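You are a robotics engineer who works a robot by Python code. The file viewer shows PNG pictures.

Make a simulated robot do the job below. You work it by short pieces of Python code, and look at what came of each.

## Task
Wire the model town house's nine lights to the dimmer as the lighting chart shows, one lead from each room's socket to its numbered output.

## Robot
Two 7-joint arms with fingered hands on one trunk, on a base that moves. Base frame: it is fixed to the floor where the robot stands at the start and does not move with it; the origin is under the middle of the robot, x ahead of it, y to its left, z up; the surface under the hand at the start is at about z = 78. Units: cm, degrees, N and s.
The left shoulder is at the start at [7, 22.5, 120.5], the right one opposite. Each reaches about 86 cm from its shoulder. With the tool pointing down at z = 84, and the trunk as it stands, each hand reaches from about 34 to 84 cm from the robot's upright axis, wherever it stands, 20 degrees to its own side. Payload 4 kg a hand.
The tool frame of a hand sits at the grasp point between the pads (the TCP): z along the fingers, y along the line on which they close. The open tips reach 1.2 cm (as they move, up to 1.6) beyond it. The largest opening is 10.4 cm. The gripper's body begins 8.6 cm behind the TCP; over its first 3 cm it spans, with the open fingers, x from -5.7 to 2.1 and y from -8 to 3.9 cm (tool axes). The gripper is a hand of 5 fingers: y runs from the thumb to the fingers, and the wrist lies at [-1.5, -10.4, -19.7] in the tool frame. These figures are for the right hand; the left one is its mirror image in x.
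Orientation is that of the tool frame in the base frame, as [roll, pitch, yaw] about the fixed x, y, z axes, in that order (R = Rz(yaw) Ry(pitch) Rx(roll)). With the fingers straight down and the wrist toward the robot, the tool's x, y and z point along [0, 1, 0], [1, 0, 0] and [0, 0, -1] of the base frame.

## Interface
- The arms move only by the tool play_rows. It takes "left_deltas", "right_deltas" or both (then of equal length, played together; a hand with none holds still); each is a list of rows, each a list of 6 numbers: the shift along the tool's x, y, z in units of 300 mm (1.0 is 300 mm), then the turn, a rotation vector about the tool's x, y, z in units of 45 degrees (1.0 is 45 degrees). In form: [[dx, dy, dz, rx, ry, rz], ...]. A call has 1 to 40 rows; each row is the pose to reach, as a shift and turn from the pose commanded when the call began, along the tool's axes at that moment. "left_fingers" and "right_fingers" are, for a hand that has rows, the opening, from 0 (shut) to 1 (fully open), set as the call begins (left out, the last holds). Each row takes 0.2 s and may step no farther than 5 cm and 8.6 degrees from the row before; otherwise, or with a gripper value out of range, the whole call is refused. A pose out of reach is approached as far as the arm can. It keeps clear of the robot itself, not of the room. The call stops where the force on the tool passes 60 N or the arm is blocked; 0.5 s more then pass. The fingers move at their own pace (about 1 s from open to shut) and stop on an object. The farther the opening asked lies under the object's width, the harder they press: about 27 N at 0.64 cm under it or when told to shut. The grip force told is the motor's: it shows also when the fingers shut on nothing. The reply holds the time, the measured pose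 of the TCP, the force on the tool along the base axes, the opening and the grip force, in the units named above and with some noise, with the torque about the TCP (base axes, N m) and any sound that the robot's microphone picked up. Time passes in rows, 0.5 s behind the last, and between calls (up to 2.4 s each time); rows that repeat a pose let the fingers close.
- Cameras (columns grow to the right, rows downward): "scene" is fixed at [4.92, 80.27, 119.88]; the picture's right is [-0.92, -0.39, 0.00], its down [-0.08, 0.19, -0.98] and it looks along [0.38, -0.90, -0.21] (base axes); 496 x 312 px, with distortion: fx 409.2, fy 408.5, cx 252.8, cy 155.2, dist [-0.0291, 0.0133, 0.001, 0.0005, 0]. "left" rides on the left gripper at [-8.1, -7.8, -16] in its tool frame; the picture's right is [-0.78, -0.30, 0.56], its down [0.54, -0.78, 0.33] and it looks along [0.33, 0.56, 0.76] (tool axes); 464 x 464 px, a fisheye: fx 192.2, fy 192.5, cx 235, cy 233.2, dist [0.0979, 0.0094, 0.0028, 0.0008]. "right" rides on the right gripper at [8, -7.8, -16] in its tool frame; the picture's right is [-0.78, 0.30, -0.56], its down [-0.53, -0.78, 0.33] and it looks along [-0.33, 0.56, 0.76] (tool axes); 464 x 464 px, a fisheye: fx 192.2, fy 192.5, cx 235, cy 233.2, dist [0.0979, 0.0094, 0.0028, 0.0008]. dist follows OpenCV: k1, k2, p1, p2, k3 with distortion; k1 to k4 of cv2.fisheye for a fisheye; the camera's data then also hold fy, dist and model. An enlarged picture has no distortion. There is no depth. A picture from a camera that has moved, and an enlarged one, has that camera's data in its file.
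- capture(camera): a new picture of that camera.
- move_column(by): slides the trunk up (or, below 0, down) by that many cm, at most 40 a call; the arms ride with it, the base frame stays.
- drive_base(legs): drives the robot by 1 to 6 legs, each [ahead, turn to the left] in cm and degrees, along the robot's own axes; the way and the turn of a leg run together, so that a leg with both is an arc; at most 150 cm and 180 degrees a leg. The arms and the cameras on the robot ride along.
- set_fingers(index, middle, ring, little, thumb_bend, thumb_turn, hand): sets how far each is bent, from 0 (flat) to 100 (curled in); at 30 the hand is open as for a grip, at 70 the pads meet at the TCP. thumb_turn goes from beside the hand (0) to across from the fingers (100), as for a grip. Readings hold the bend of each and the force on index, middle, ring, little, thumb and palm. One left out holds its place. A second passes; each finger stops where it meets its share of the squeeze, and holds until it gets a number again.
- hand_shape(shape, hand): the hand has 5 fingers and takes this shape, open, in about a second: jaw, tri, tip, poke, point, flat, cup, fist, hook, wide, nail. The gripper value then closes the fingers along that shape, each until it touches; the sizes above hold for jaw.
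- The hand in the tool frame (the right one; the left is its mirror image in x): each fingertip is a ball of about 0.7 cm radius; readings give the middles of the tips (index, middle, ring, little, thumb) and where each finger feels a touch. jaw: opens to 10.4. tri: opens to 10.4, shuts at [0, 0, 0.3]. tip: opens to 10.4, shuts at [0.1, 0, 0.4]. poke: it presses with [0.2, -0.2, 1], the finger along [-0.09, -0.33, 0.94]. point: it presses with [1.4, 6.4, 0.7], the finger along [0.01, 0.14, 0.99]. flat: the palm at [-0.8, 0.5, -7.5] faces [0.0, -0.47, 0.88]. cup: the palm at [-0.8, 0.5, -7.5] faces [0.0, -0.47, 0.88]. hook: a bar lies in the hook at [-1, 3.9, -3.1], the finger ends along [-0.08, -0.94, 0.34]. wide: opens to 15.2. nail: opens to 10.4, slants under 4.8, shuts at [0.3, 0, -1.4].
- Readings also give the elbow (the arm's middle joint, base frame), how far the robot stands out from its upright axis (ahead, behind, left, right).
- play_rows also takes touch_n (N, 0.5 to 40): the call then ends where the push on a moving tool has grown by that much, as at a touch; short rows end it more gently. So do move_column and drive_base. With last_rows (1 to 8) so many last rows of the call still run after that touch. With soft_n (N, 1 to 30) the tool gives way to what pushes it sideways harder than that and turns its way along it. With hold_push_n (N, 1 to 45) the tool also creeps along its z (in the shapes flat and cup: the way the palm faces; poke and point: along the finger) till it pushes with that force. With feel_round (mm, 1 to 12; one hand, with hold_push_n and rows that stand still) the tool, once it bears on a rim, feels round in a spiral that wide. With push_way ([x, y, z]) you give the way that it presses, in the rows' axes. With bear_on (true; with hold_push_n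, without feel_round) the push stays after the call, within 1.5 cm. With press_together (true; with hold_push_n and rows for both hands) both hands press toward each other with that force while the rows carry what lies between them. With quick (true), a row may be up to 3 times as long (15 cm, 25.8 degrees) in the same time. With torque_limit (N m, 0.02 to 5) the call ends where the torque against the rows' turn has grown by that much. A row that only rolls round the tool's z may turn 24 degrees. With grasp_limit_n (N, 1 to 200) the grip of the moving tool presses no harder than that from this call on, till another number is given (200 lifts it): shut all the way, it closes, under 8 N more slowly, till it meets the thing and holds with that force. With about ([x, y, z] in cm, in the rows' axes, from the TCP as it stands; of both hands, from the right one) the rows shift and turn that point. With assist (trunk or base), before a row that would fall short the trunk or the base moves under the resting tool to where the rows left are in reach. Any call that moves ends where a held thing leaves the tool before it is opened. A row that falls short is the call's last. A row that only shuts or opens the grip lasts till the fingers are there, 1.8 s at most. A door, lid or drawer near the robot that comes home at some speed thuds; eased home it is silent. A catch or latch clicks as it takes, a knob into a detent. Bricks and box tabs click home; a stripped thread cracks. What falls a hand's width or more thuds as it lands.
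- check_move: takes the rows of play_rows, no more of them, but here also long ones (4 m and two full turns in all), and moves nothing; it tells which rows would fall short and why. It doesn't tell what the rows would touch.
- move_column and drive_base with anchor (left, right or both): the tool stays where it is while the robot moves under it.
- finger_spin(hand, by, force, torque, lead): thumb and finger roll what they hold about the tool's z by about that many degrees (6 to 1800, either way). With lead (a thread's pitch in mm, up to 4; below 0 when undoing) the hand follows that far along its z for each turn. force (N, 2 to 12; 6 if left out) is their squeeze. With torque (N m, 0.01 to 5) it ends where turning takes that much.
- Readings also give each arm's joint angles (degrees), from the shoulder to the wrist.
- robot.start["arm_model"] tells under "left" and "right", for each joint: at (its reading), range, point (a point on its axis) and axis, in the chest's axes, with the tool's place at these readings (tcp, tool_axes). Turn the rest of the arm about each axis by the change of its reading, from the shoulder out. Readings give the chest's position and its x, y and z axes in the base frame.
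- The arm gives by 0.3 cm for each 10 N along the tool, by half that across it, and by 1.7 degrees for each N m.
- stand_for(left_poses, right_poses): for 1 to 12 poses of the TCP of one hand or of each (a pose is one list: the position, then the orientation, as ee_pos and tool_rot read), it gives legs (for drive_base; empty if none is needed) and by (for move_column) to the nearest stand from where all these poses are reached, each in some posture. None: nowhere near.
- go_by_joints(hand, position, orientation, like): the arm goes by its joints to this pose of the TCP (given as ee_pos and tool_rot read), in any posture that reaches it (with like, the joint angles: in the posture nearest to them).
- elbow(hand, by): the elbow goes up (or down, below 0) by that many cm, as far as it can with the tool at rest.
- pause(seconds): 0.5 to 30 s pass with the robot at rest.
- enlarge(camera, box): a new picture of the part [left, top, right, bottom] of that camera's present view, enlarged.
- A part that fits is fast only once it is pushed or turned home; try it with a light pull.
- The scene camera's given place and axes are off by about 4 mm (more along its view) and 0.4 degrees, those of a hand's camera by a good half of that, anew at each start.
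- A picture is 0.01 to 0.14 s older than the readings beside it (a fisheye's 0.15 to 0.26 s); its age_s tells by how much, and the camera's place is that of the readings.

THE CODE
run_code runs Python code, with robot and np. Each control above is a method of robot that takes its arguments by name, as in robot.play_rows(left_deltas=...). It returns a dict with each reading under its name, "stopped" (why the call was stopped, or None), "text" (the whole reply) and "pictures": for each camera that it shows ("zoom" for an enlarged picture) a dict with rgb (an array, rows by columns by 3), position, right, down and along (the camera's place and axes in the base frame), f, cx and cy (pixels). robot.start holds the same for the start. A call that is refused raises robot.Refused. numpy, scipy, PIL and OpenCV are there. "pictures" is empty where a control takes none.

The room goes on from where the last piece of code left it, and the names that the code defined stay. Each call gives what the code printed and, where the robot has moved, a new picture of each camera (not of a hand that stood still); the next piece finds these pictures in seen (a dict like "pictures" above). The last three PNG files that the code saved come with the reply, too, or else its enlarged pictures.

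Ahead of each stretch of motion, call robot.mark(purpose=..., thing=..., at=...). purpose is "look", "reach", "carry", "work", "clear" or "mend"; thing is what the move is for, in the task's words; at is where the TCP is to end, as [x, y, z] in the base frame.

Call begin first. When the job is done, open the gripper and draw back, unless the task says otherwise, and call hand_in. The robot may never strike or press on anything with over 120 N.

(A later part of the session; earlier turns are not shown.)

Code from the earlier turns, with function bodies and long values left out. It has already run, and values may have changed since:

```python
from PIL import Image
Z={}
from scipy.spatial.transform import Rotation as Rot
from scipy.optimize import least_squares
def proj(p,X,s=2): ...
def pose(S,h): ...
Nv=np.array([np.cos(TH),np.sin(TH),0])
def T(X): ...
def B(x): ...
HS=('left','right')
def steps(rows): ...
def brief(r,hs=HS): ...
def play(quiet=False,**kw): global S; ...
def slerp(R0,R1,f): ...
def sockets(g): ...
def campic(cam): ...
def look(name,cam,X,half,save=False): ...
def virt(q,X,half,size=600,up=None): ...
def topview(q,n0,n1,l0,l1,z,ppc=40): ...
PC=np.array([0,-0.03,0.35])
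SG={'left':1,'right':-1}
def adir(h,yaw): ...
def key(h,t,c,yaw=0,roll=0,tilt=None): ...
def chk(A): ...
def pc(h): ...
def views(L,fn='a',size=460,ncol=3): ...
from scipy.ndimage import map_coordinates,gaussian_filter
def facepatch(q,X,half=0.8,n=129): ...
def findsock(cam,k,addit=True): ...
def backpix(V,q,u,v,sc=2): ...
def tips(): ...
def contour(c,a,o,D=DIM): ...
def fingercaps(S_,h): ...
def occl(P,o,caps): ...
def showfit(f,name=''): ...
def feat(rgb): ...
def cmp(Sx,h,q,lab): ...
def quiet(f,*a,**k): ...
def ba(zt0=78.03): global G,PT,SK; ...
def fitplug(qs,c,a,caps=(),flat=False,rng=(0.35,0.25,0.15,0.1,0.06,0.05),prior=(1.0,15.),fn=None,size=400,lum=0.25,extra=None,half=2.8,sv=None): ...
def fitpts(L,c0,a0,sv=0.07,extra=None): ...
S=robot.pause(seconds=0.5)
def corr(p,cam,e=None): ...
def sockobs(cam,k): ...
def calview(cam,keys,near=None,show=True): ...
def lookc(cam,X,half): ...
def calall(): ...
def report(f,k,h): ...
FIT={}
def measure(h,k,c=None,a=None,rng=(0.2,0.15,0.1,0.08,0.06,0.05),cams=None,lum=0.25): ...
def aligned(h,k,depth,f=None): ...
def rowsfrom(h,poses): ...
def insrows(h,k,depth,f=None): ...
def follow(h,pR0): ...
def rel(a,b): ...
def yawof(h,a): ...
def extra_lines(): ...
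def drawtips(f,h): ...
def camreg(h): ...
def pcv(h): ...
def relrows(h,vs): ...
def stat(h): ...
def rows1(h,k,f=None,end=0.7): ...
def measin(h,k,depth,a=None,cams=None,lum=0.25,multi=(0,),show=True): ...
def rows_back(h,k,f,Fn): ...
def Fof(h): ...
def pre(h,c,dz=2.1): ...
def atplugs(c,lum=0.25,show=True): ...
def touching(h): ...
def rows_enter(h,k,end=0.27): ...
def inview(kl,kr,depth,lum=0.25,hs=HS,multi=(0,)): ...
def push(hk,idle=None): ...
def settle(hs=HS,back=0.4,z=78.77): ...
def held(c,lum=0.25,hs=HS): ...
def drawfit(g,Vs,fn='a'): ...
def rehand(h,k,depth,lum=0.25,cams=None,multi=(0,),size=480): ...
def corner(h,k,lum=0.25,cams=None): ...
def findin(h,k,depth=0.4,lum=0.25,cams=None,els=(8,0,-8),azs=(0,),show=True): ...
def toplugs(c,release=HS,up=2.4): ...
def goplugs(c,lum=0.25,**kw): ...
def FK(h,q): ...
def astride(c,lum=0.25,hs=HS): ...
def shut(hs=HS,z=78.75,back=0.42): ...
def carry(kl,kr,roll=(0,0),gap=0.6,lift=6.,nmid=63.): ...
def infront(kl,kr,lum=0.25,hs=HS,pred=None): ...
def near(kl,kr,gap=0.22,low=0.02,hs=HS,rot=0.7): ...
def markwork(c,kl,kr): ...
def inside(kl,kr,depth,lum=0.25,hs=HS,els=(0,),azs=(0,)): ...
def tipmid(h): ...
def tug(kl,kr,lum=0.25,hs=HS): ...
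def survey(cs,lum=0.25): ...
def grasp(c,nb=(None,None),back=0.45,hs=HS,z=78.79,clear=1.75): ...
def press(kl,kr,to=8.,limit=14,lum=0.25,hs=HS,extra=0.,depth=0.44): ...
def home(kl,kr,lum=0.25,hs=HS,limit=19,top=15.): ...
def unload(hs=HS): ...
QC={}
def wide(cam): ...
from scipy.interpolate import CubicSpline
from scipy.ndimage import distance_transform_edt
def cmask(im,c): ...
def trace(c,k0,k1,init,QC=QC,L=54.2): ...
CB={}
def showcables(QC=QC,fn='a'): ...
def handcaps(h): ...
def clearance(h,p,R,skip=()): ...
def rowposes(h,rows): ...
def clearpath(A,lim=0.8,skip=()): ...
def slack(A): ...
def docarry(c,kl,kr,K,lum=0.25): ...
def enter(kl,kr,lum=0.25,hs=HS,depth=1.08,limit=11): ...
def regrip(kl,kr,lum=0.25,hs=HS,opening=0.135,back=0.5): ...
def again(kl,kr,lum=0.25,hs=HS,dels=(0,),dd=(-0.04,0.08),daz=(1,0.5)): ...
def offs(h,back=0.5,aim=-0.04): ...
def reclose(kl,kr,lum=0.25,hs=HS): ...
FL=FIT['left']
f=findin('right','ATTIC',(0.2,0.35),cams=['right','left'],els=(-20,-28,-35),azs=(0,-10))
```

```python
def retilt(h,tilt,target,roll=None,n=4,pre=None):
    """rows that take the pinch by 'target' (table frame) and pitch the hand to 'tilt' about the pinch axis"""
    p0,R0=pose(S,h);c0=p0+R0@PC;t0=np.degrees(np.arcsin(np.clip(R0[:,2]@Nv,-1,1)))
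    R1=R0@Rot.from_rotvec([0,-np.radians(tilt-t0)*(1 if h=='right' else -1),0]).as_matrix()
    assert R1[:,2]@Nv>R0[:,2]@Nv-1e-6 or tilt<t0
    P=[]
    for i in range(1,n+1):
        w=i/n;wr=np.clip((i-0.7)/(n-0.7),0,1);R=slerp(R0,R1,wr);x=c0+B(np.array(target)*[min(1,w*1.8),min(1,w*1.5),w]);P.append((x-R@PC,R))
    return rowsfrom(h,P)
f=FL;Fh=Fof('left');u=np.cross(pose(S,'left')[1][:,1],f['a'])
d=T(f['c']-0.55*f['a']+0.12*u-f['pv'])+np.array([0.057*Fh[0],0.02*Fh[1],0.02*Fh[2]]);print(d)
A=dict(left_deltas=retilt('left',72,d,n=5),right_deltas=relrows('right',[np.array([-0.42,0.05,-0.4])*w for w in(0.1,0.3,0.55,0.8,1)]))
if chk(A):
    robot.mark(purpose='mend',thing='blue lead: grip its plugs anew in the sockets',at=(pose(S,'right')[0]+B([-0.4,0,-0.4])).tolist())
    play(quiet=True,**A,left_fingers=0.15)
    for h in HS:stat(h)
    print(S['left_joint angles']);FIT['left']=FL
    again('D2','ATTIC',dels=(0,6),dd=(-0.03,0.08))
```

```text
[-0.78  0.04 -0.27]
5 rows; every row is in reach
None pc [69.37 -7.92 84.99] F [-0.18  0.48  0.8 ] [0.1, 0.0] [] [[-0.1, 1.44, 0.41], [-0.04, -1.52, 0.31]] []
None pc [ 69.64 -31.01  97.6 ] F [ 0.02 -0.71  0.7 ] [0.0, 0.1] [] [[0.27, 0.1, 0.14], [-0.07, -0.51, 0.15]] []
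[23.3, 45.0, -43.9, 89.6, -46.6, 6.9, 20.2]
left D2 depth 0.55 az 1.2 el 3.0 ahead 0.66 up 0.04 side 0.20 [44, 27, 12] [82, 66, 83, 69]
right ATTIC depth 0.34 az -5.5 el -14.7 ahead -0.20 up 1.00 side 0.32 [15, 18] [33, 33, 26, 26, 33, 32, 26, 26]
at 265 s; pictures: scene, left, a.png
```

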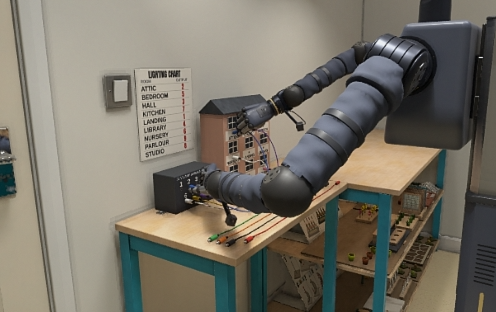

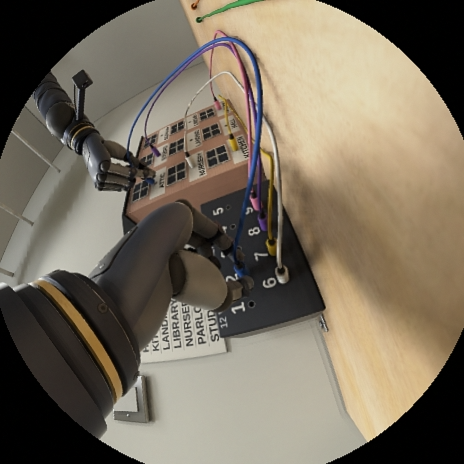

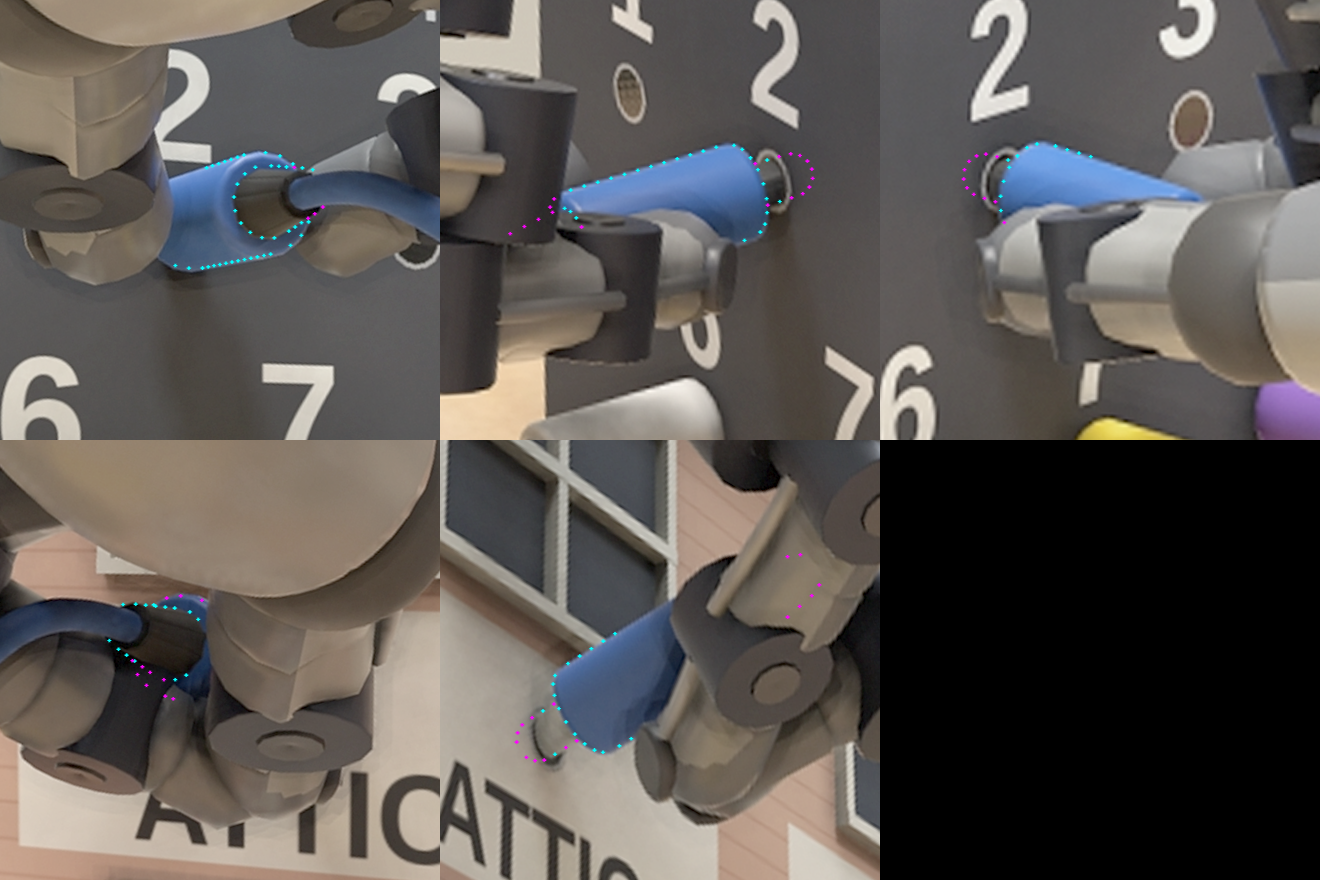

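```python
play(quiet=True,right_deltas=relrows('right',[np.array([-0.1,0.1,-0.5])*w for w in(0.3,0.65,1)]));stat('right')
again('D2','ATTIC',hs=('right',),dels=(0,6,12),dd=(0,));print(S['left_elbow'])
Image.fromarray(np.hstack(FIT['right']['ims'])).resize((1400,700),Image.LANCZOS).save('a.png')
```

```text
None pc [ 69.38 -31.01  97.38] F [-0.28 -0.76 -0.2 ] [0.0, 0.0] [] [[0.23, 0.24, 0.3], [-0.07, -0.51, 0.15]] []
right ATTIC depth 0.34 az -6.0 el -8.3 ahead 0.05 up 1.21 side 0.18 [17, 18] [22, 21, 35, 35, 27, 26]
[26.82, 14.1, 97.9]
at 266 s; pictures: scene, right, a.png
```

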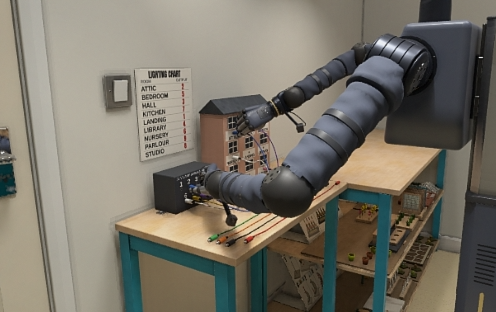

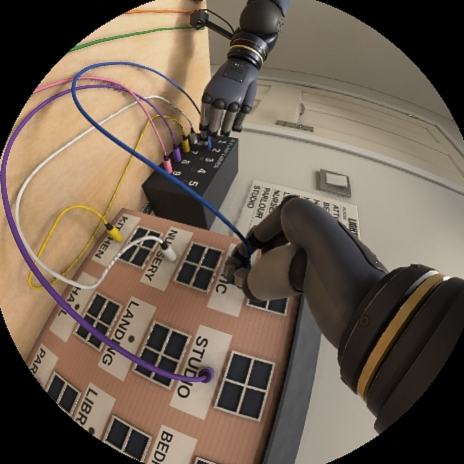

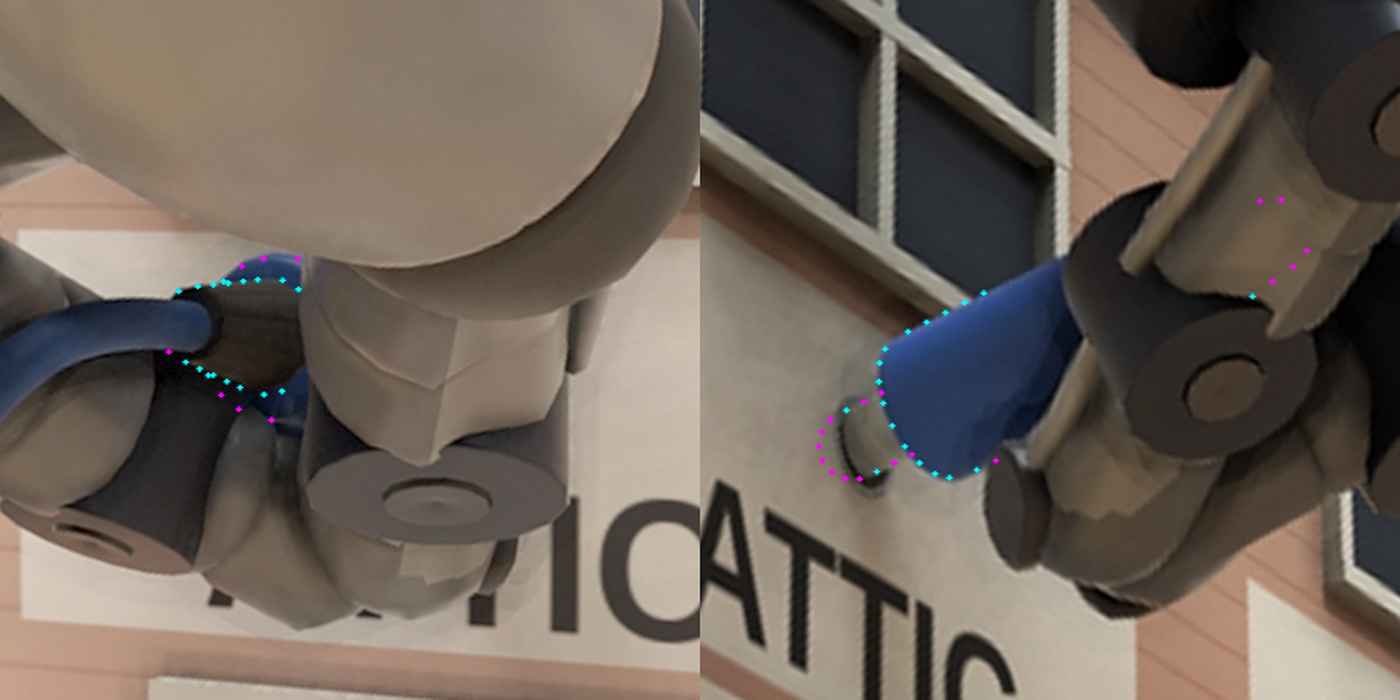

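```python
d,u=offs('left',aim=-0.03);print(d)
play(quiet=True,right_deltas=relrows('right',[np.array([-0.1,0.0,-0.6])*w for w in(0.3,0.65,1)]),left_deltas=relrows('left',[d*0.8]*3))
for h in HS:stat(h)
again('D2','ATTIC',dels=(0,6,11),dd=(0,))
```

```text
[ 0.13 -0.18  0.09]
None pc [69.31 -8.12 85.19] F [ 0.64 -0.2   0.3 ] [0.0, 0.0] [] [[0.07, 1.43, 0.43], [-0.04, -1.52, 0.31]] []
None pc [ 69.45 -30.96  96.68] F [-0.3  -0.66  0.3 ] [0.1, 0.1] [] [[0.23, 0.24, 0.3], [-0.07, -0.51, 0.15]] []
left D2 depth 0.55 az 1.0 el 2.6 ahead 0.63 up -0.05 side 0.00 [37, 22, 11] [70, 69, 55]
right ATTIC depth 0.29 az -6.8 el 1.9 ahead 0.22 up 1.40 side 0.16 [15, 18] [24, 21, 25, 27, 33, 33]
at 267 s; pictures: scene, right, a.png
```

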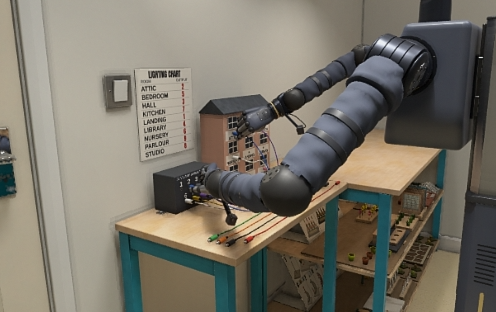

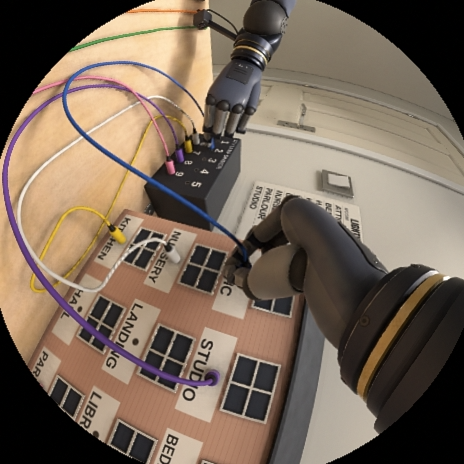

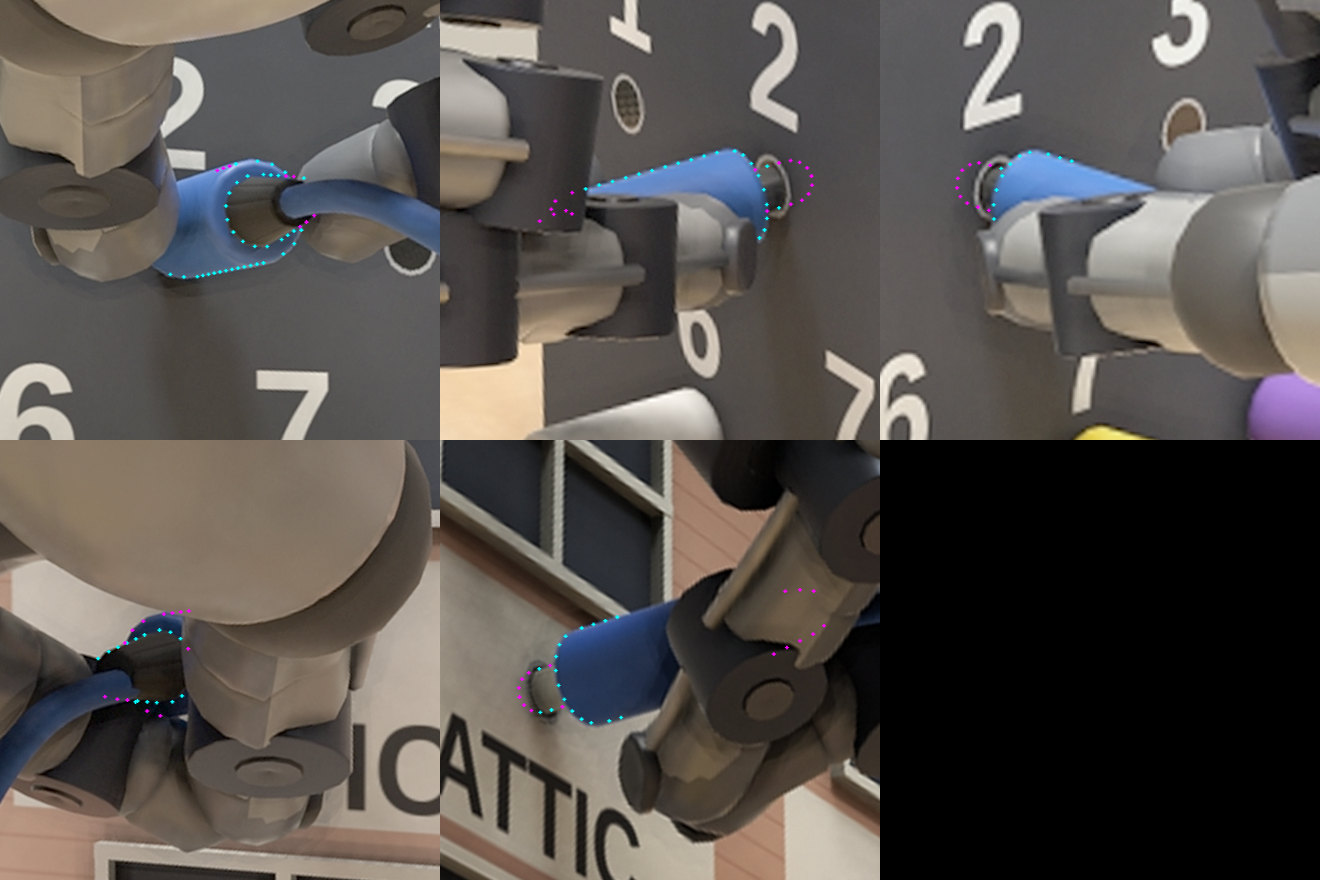

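```python
f=FIT['right'];d=T(f['c']-0.55*f['a']-f['pv'])+[0,0,-0.05];print(d)
rows=retilt('right',74,d,n=6)
A=dict(right_deltas=[[0]*6]+rows)
if chk(A):
    play(quiet=True,**A,right_fingers=0.165);stat('right');print(S['right_joint angles'])
    again('D2','ATTIC',dels=(0,5,10),dd=(0.03,))
```

```text
[-0.35  0.22  1.34]
7 rows; every row is in reach
None pc [ 68.9  -30.79  98.13] F [ 0.54 -0.82  0.  ] [0.1, 0.1] [] [[-0.04, 1.49, 0.39], [0.0, -1.59, 0.31]] ['heard: thud']
[79.1, 35.6, -102.8, 102.3, -17.7, -28.9, 21.7]
left D2 depth 0.54 az 0.9 el 2.5 ahead 0.62 up -0.04 side 0.00 [36, 13, 11] [60, 59, 36]
right ATTIC depth 0.07 az -5.9 el 16.3 ahead 0.46 up -0.59 side 0.06 [11, 15] [18, 17, 11, 8, 26, 24]
at 269 s; pictures: scene, right, a.png
```

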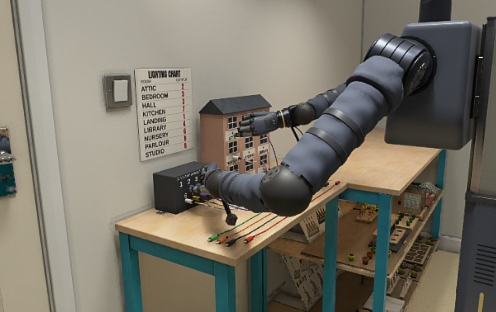

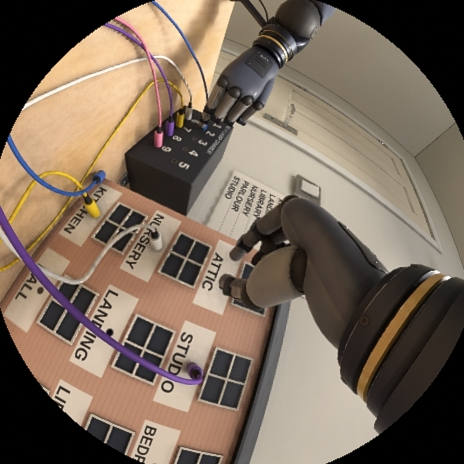

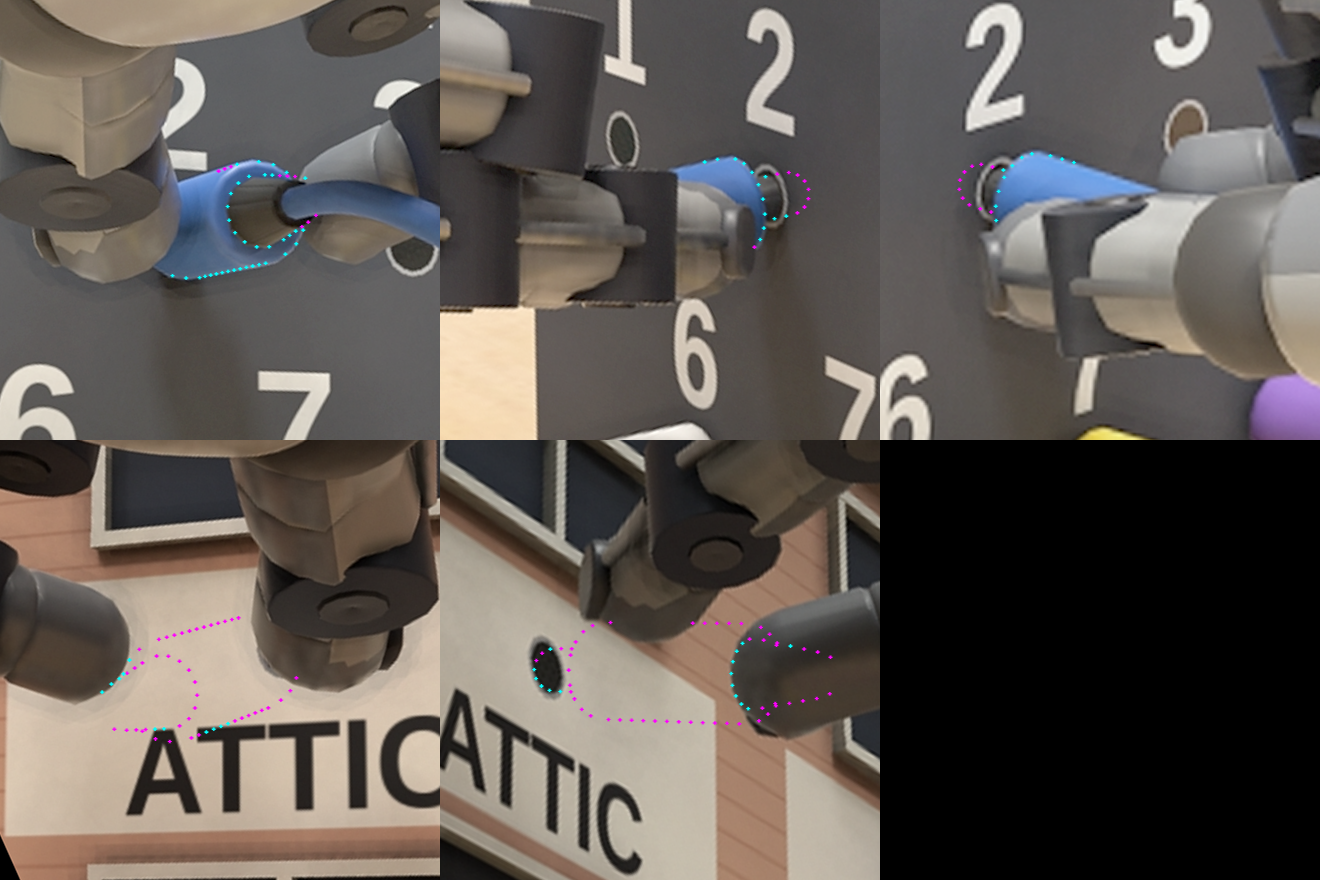

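```python
X=B([66,-27,79.5])
views([('scene',X,9),('right',X,9),('left',X,9)],fn='a',size=600)
X=B([60,-25,82]);ims=[]
for cam,half in(('scene',22),('left',22),('right',24)):
    q=lookc(cam,X,half*1.2) if cam=='scene' else wide(cam);QC[cam]=virt(q,X,half,600);ims.append(QC[cam]['rgb'])
Image.fromarray(np.hstack(ims)).save('b.png')
```

```text
at 269 s; pictures: a.png, b.png
```

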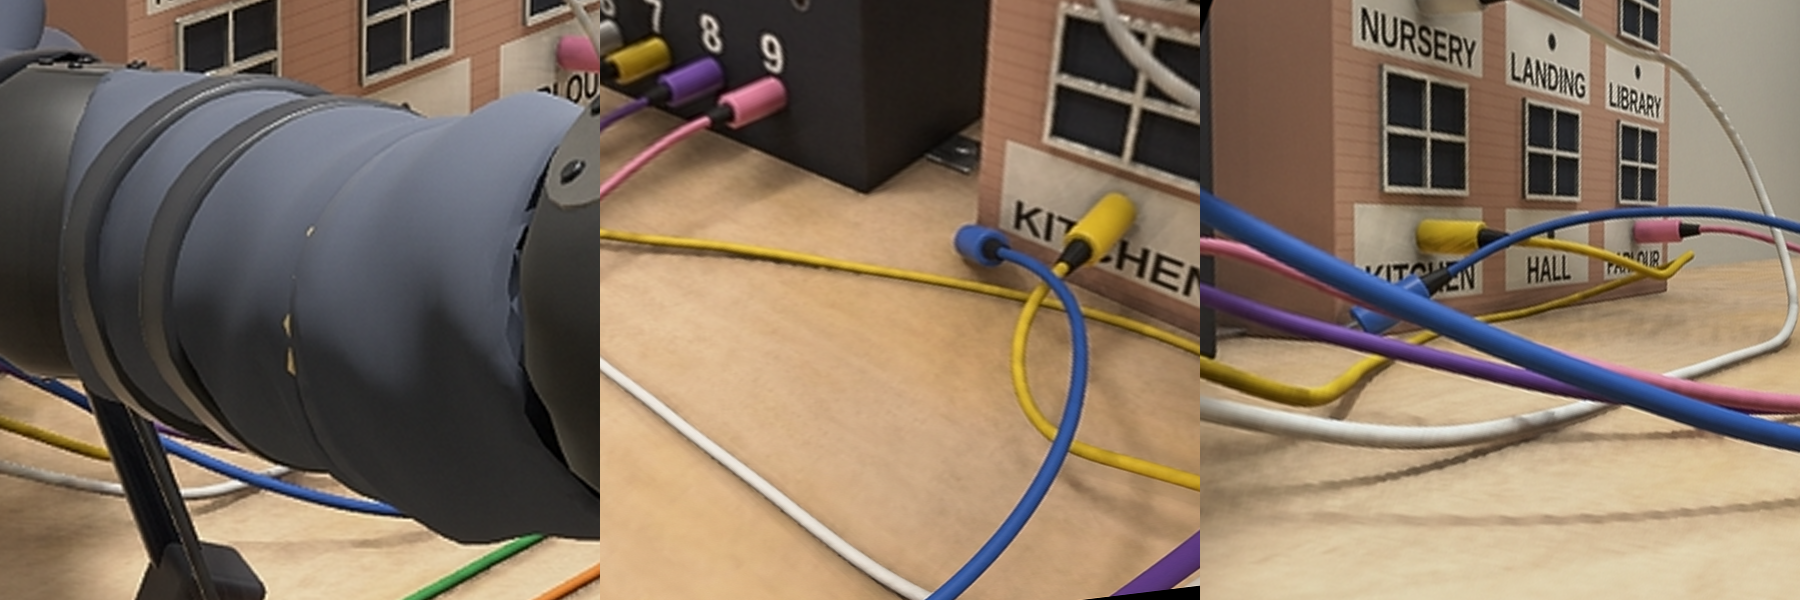

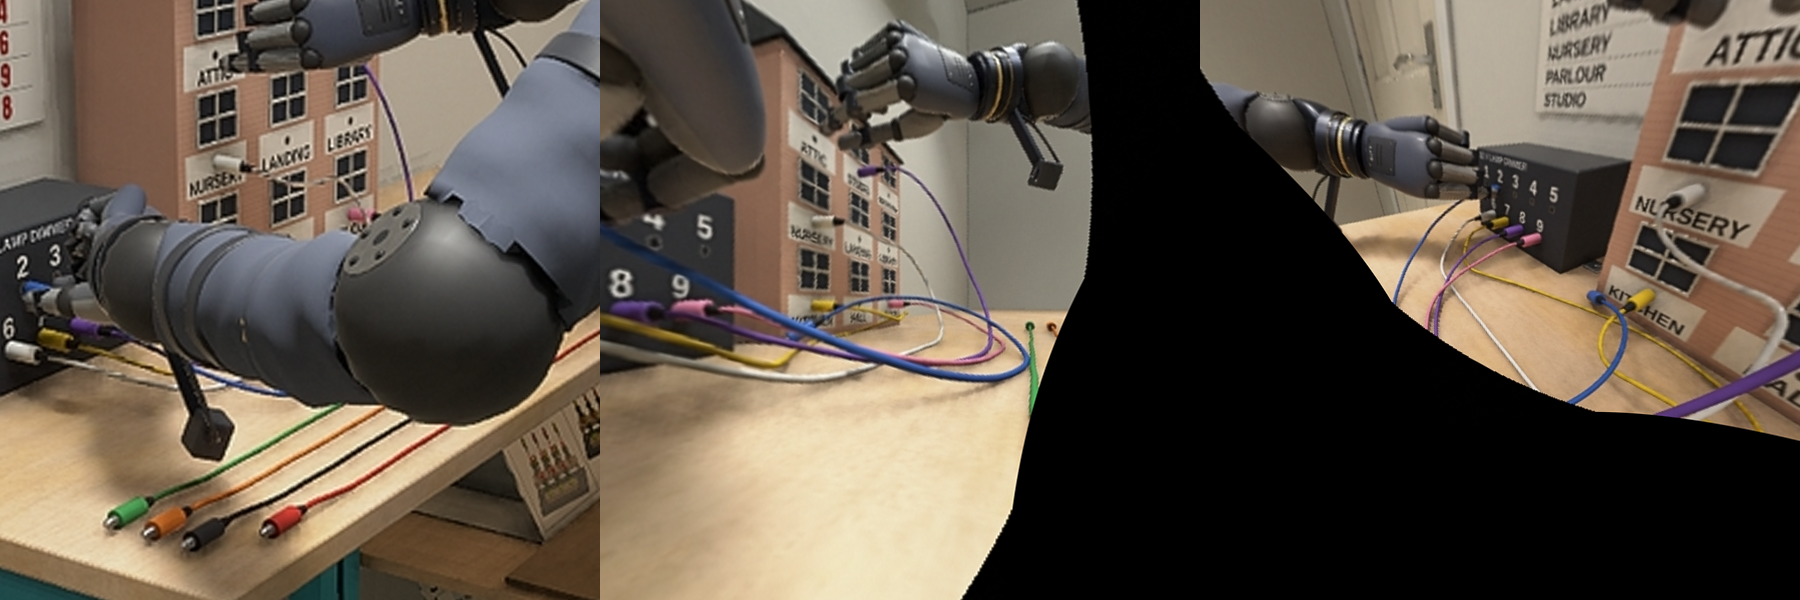

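```python
h='left'
robot.mark(purpose='work',thing='blue lead into output 2',at=(pose(S,h)[0]+B([0.7,0,0.1])).tolist())
play(quiet=True,left_deltas=[[0]*6]*3,left_fingers=0,grasp_limit_n=7.5);stat(h)
again('D2','ATTIC',hs=('left',))
```

```text
None pc [69.34 -8.11 85.18] F [ 0.4  -0.43  0.04] [7.4, 7.2] [[-0.13, 0.53, 0.32], [-0.14, -0.72, 0.38]] [[-0.08, 1.08, 0.4], [-0.01, -1.3, 0.27]] []
left D2 depth 0.54 az -0.9 el 3.2 ahead 0.58 up -0.05 side -0.05 [36, 16, 11] [63, 62]
at 271 s; pictures: scene, left, a.png
```

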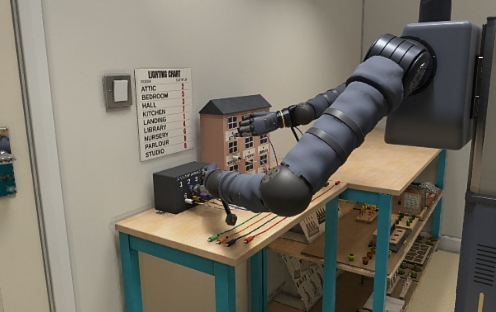

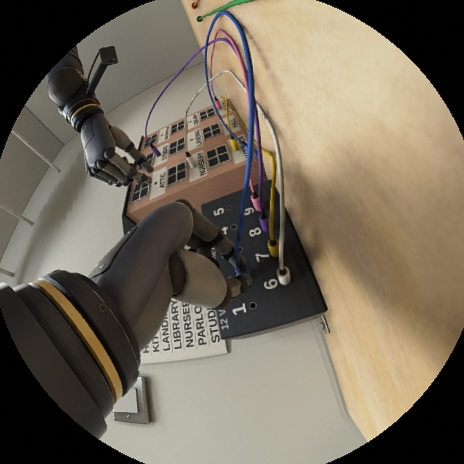

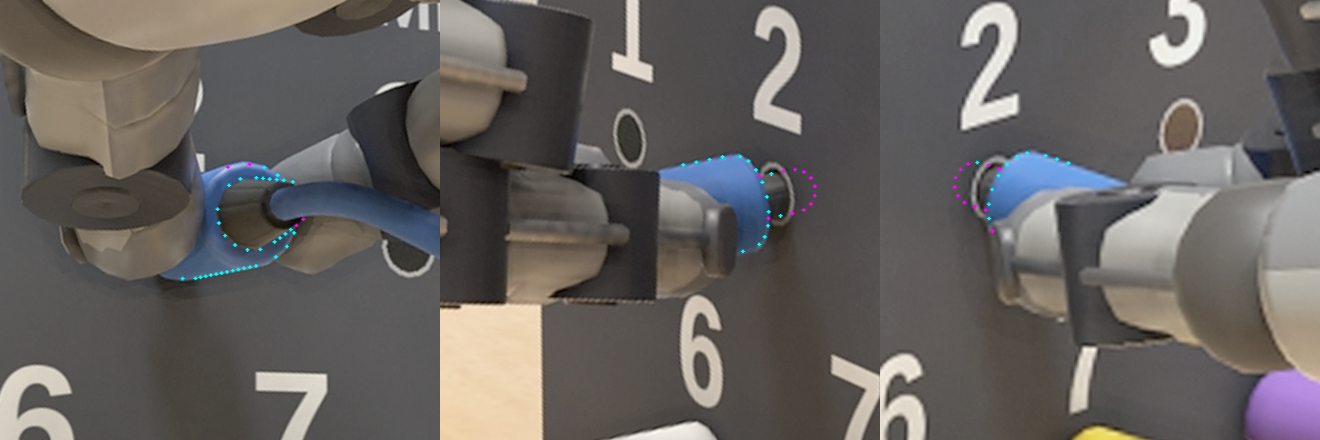

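```python
play(quiet=True,left_deltas=relrows(h,[[0.08,0,0.04],[0.25,0.01,0.07],[0.47,0.02,0.07],[0.7,0.04,0.07]]),grasp_limit_n=13);stat(h)
again('D2','ATTIC',hs=('left',))
```

```text
None pc [69.42 -8.14 85.1 ] F [-9.26 -1.64  0.6 ] [15.1, 14.2] [[-0.06, 0.5, 0.46], [-0.13, -0.73, 0.42]] [[-0.19, 0.93, 0.38], [-0.1, -1.27, 0.26]] []
left D2 depth 0.55 az -0.9 el 2.8 ahead 0.44 up -0.09 side -0.12 [31, 18, 12] [60, 61]
at 272 s; pictures: scene, a.png
```

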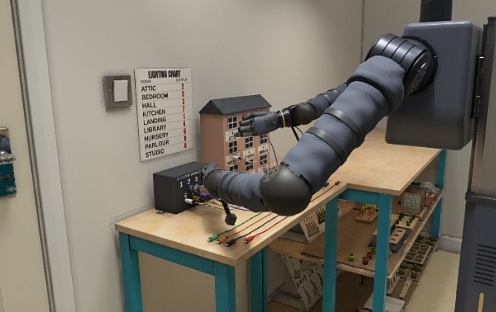

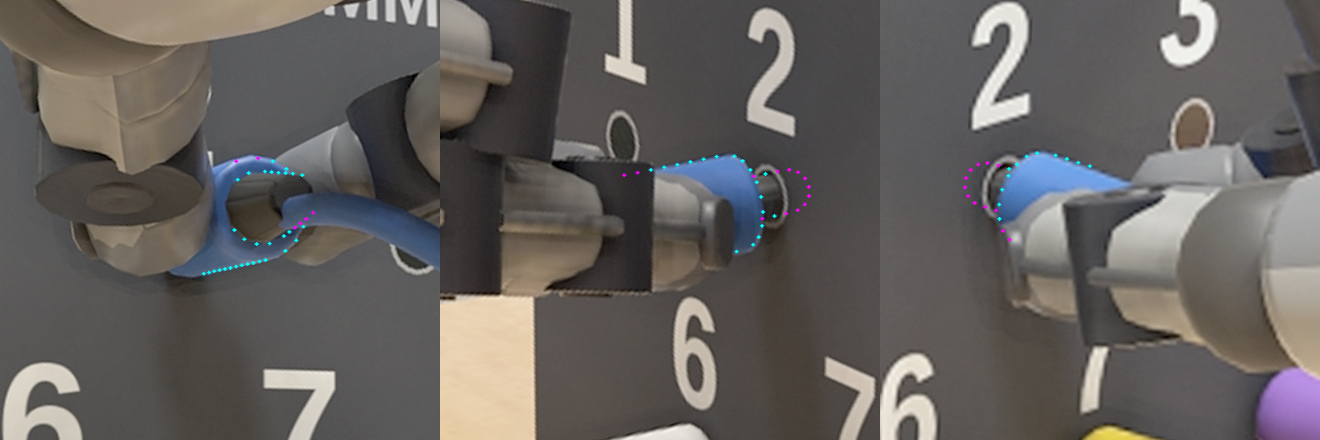

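```python
play(quiet=True,left_deltas=relrows(h,[[0.12,0,0.02],[0.32,0.01,0.04],[0.55,0.02,0.05]]),grasp_limit_n=16);stat(h)
inside('D2','ATTIC',(1.0,0.58),hs=('left',))
```

```text
None pc [70.   -8.15 85.36] F [-11.49   1.43   1.  ] [16.9, 18.5] [[-0.15, 0.49, 0.44], [-0.11, -0.78, 0.23]] [[-0.29, 0.84, 0.48], [-0.08, -1.05, 0.12]] ['heard: snap']
left D2 depth 0.77 az 1.2 el 2.2 ahead 0.31 up -0.14 side -0.12 [35, 10, 3] [48, 48]
at 273 s; pictures: scene, left, a.png
```

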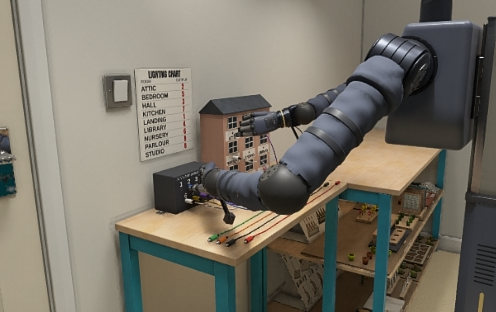

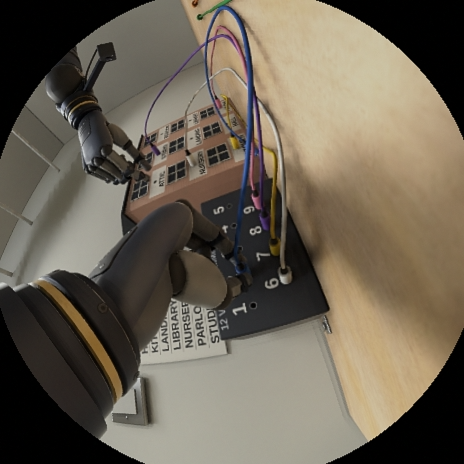

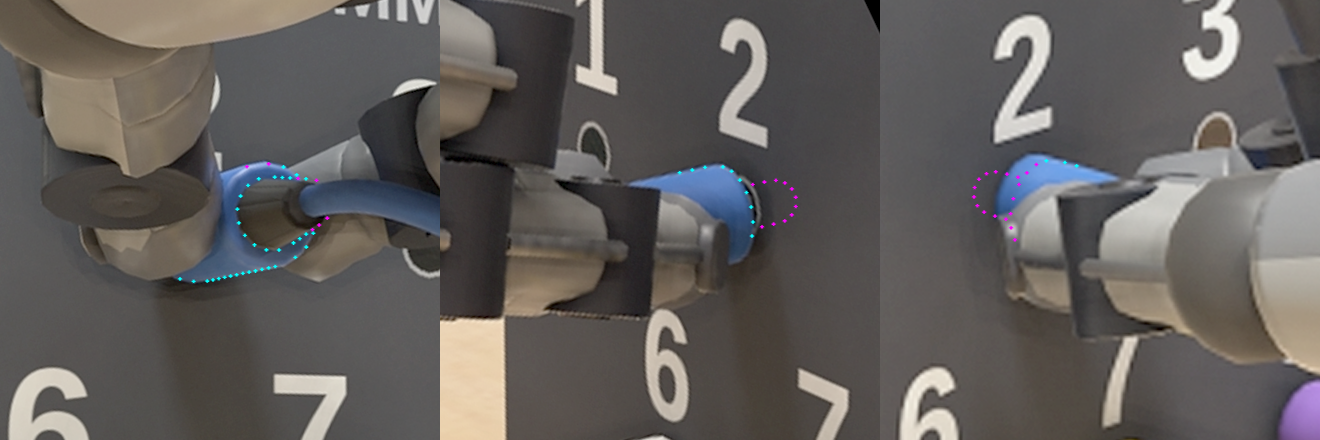

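```python
inside('D2','ATTIC',(1.0,0.8),hs=('left',))
X=B([70,-27,79.3]);views([('right',X,3.5),('left',X,3.5)],fn='b',size=600)
```

```text
left D2 depth 0.76 az 1.1 el 2.2 ahead 0.30 up -0.14 side -0.13 [36, 10, 3] [48, 49]
at 273 s; pictures: a.png, b.png
```

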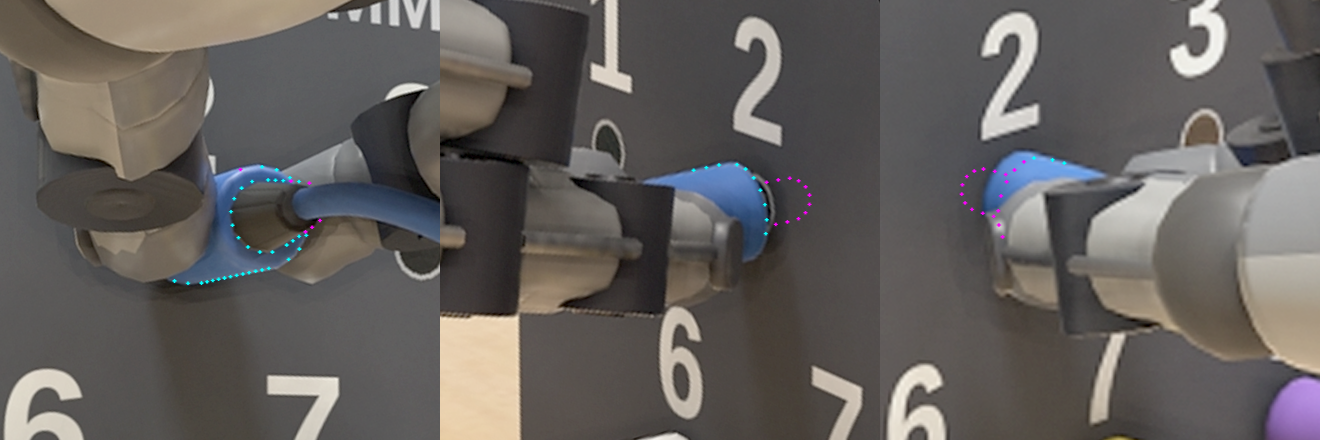

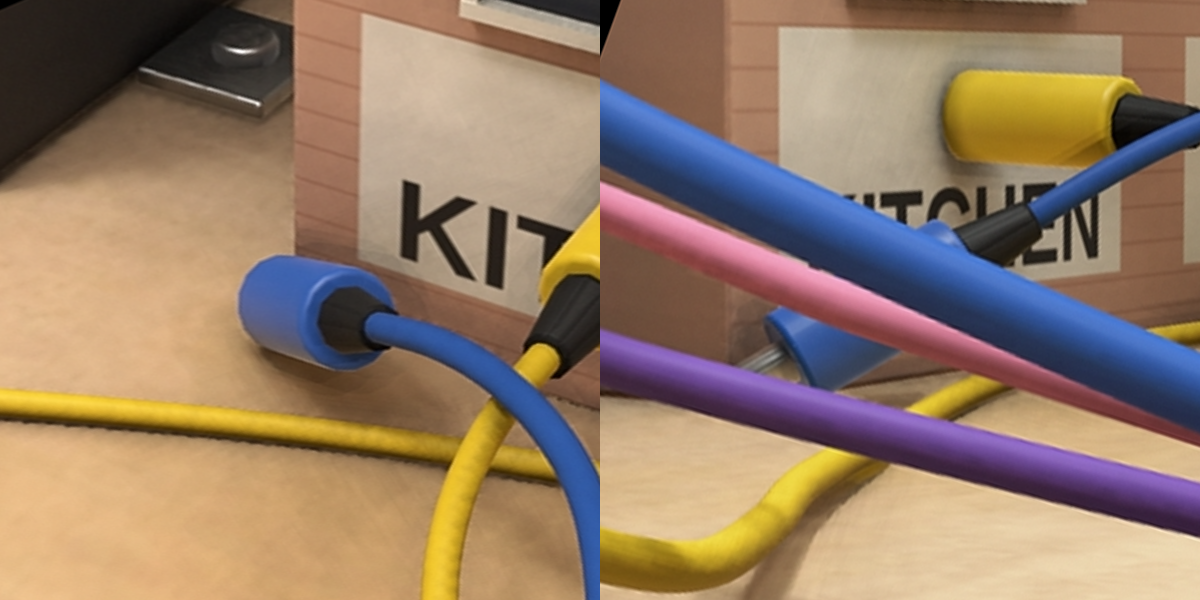

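```python
V0,V1=Z['V0'],Z['V1']
g=fitpts([(V0,-2.2,378,328),(V0,-1.2,343,318),(V0,1.2,282,300),(V1,-2.2,432,218),(V1,1.2,192,347)],B([69.5,-26.8,79.2]),B([0.7,0.55,-0.45])/np.linalg.norm([0.7,0.55,-0.45]));showfit(g)
qs=[lookc('right',g['c'],4),lookc('left',g['c'],4)]
f=fitplug(qs[:1],g['c'],g['a'],size=500,rng=(0.1,0.08,0.06),prior=(0.1,2.));showfit(f)
drawfit(f,[virt(q,f['c'],3,600) for q in qs]);FB=f
X=B([60,-25,82]);ims=[]
for cam,half in(('scene',22),('left',22),('right',24)):
    q=lookc(cam,X,half*1.2) if cam=='scene' else wide(cam);QC[cam]=virt(q,X,half,600)
def trace2(c,e0,d0,e1,d1,init,L=54.2):
    D=[distance_transform_edt(~cmask(V['rgb'],c)) for V in QC.values()]
    def curve(x,n=80):
        P=np.vstack([e0,x.reshape(-1,3),e1]);s=np.r_[0,np.cumsum(np.linalg.norm(np.diff(P,axis=0),axis=1))]
        return CubicSpline(s,P,bc_type=((1,d0),(1,d1)))(np.linspace(0,s[-1],n))
    x=np.array(init,float).ravel()
    for sc in(15,7,3):
        def res(x):
            C=curve(x);r=[[(np.linalg.norm(np.diff(C,axis=0),axis=1).sum()-L)/0.5],np.diff(C,2,axis=0).ravel()*3,np.minimum(C[:,2]-78.2,0)*5]
            for V,d in zip(QC.values(),D):
                u=proj(V,B(C),1);z=map_coordinates(d,[u[:,1],u[:,0]],order=1,mode='nearest');ok=V['rgb'][np.clip(u[:,1],0,599).astype(int),np.clip(u[:,0],0,599).astype(int)].max(1)>6
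                r.append(np.sqrt(np.log1p((z/sc)**2))*1.5*(0.3+0.7*ok))
            return np.concatenate(r)
        x=least_squares(res,x,max_nfev=40).x
    return curve(x)
CB['blue']=trace2('blue',T(SK['D2'])-[3.4,0,0],[-1,0,0],T(f['c']-2.2*f['a']),T(f['a']),[[60,-8.5,82],[54,-14,78.7],[51.5,-22,78.6],[54,-29,80],[60,-31,81.3],[65,-30,81.3]])
showcables(fn='b');print(CB['blue'][::4].round(1).tolist())
```

```text
c [ 70.27 -27.04  79.17] az 51.5 el -26.9 sd [0.07 0.07 0.06 0.64 0.43] 5 1.02
 c [ 70.26 -26.99  79.13] az 53.0 el -27.3 sd [0.08 0.04 0.06 0.69 0.49] [56] 0.27
[[68.0, -8.0, 85.2], [66.0, -9.4, 84.3], [63.8, -10.4, 83.1], [61.4, -10.9, 82.0], [59.0, -11.3, 81.0], [56.9, -12.0, 80.1], [55.1, -13.4, 79.4], [53.7, -15.4, 78.8], [52.6, -17.9, 78.4], [51.9, -20.7, 78.1], [51.4, -23.6, 78.1], [51.4, -26.5, 78.3], [51.9, -29.1, 78.6], [53.4, -31.2, 78.7], [56.1, -32.6, 78.7], [59.7, -33.1, 78.4], [63.6, -33.0, 78.2], [67.0, -32.3, 78.1], [69.4, -31.1, 78.3], [70.0, -29.7, 79.1]]
at 273 s; pictures: a.png, b.png
```

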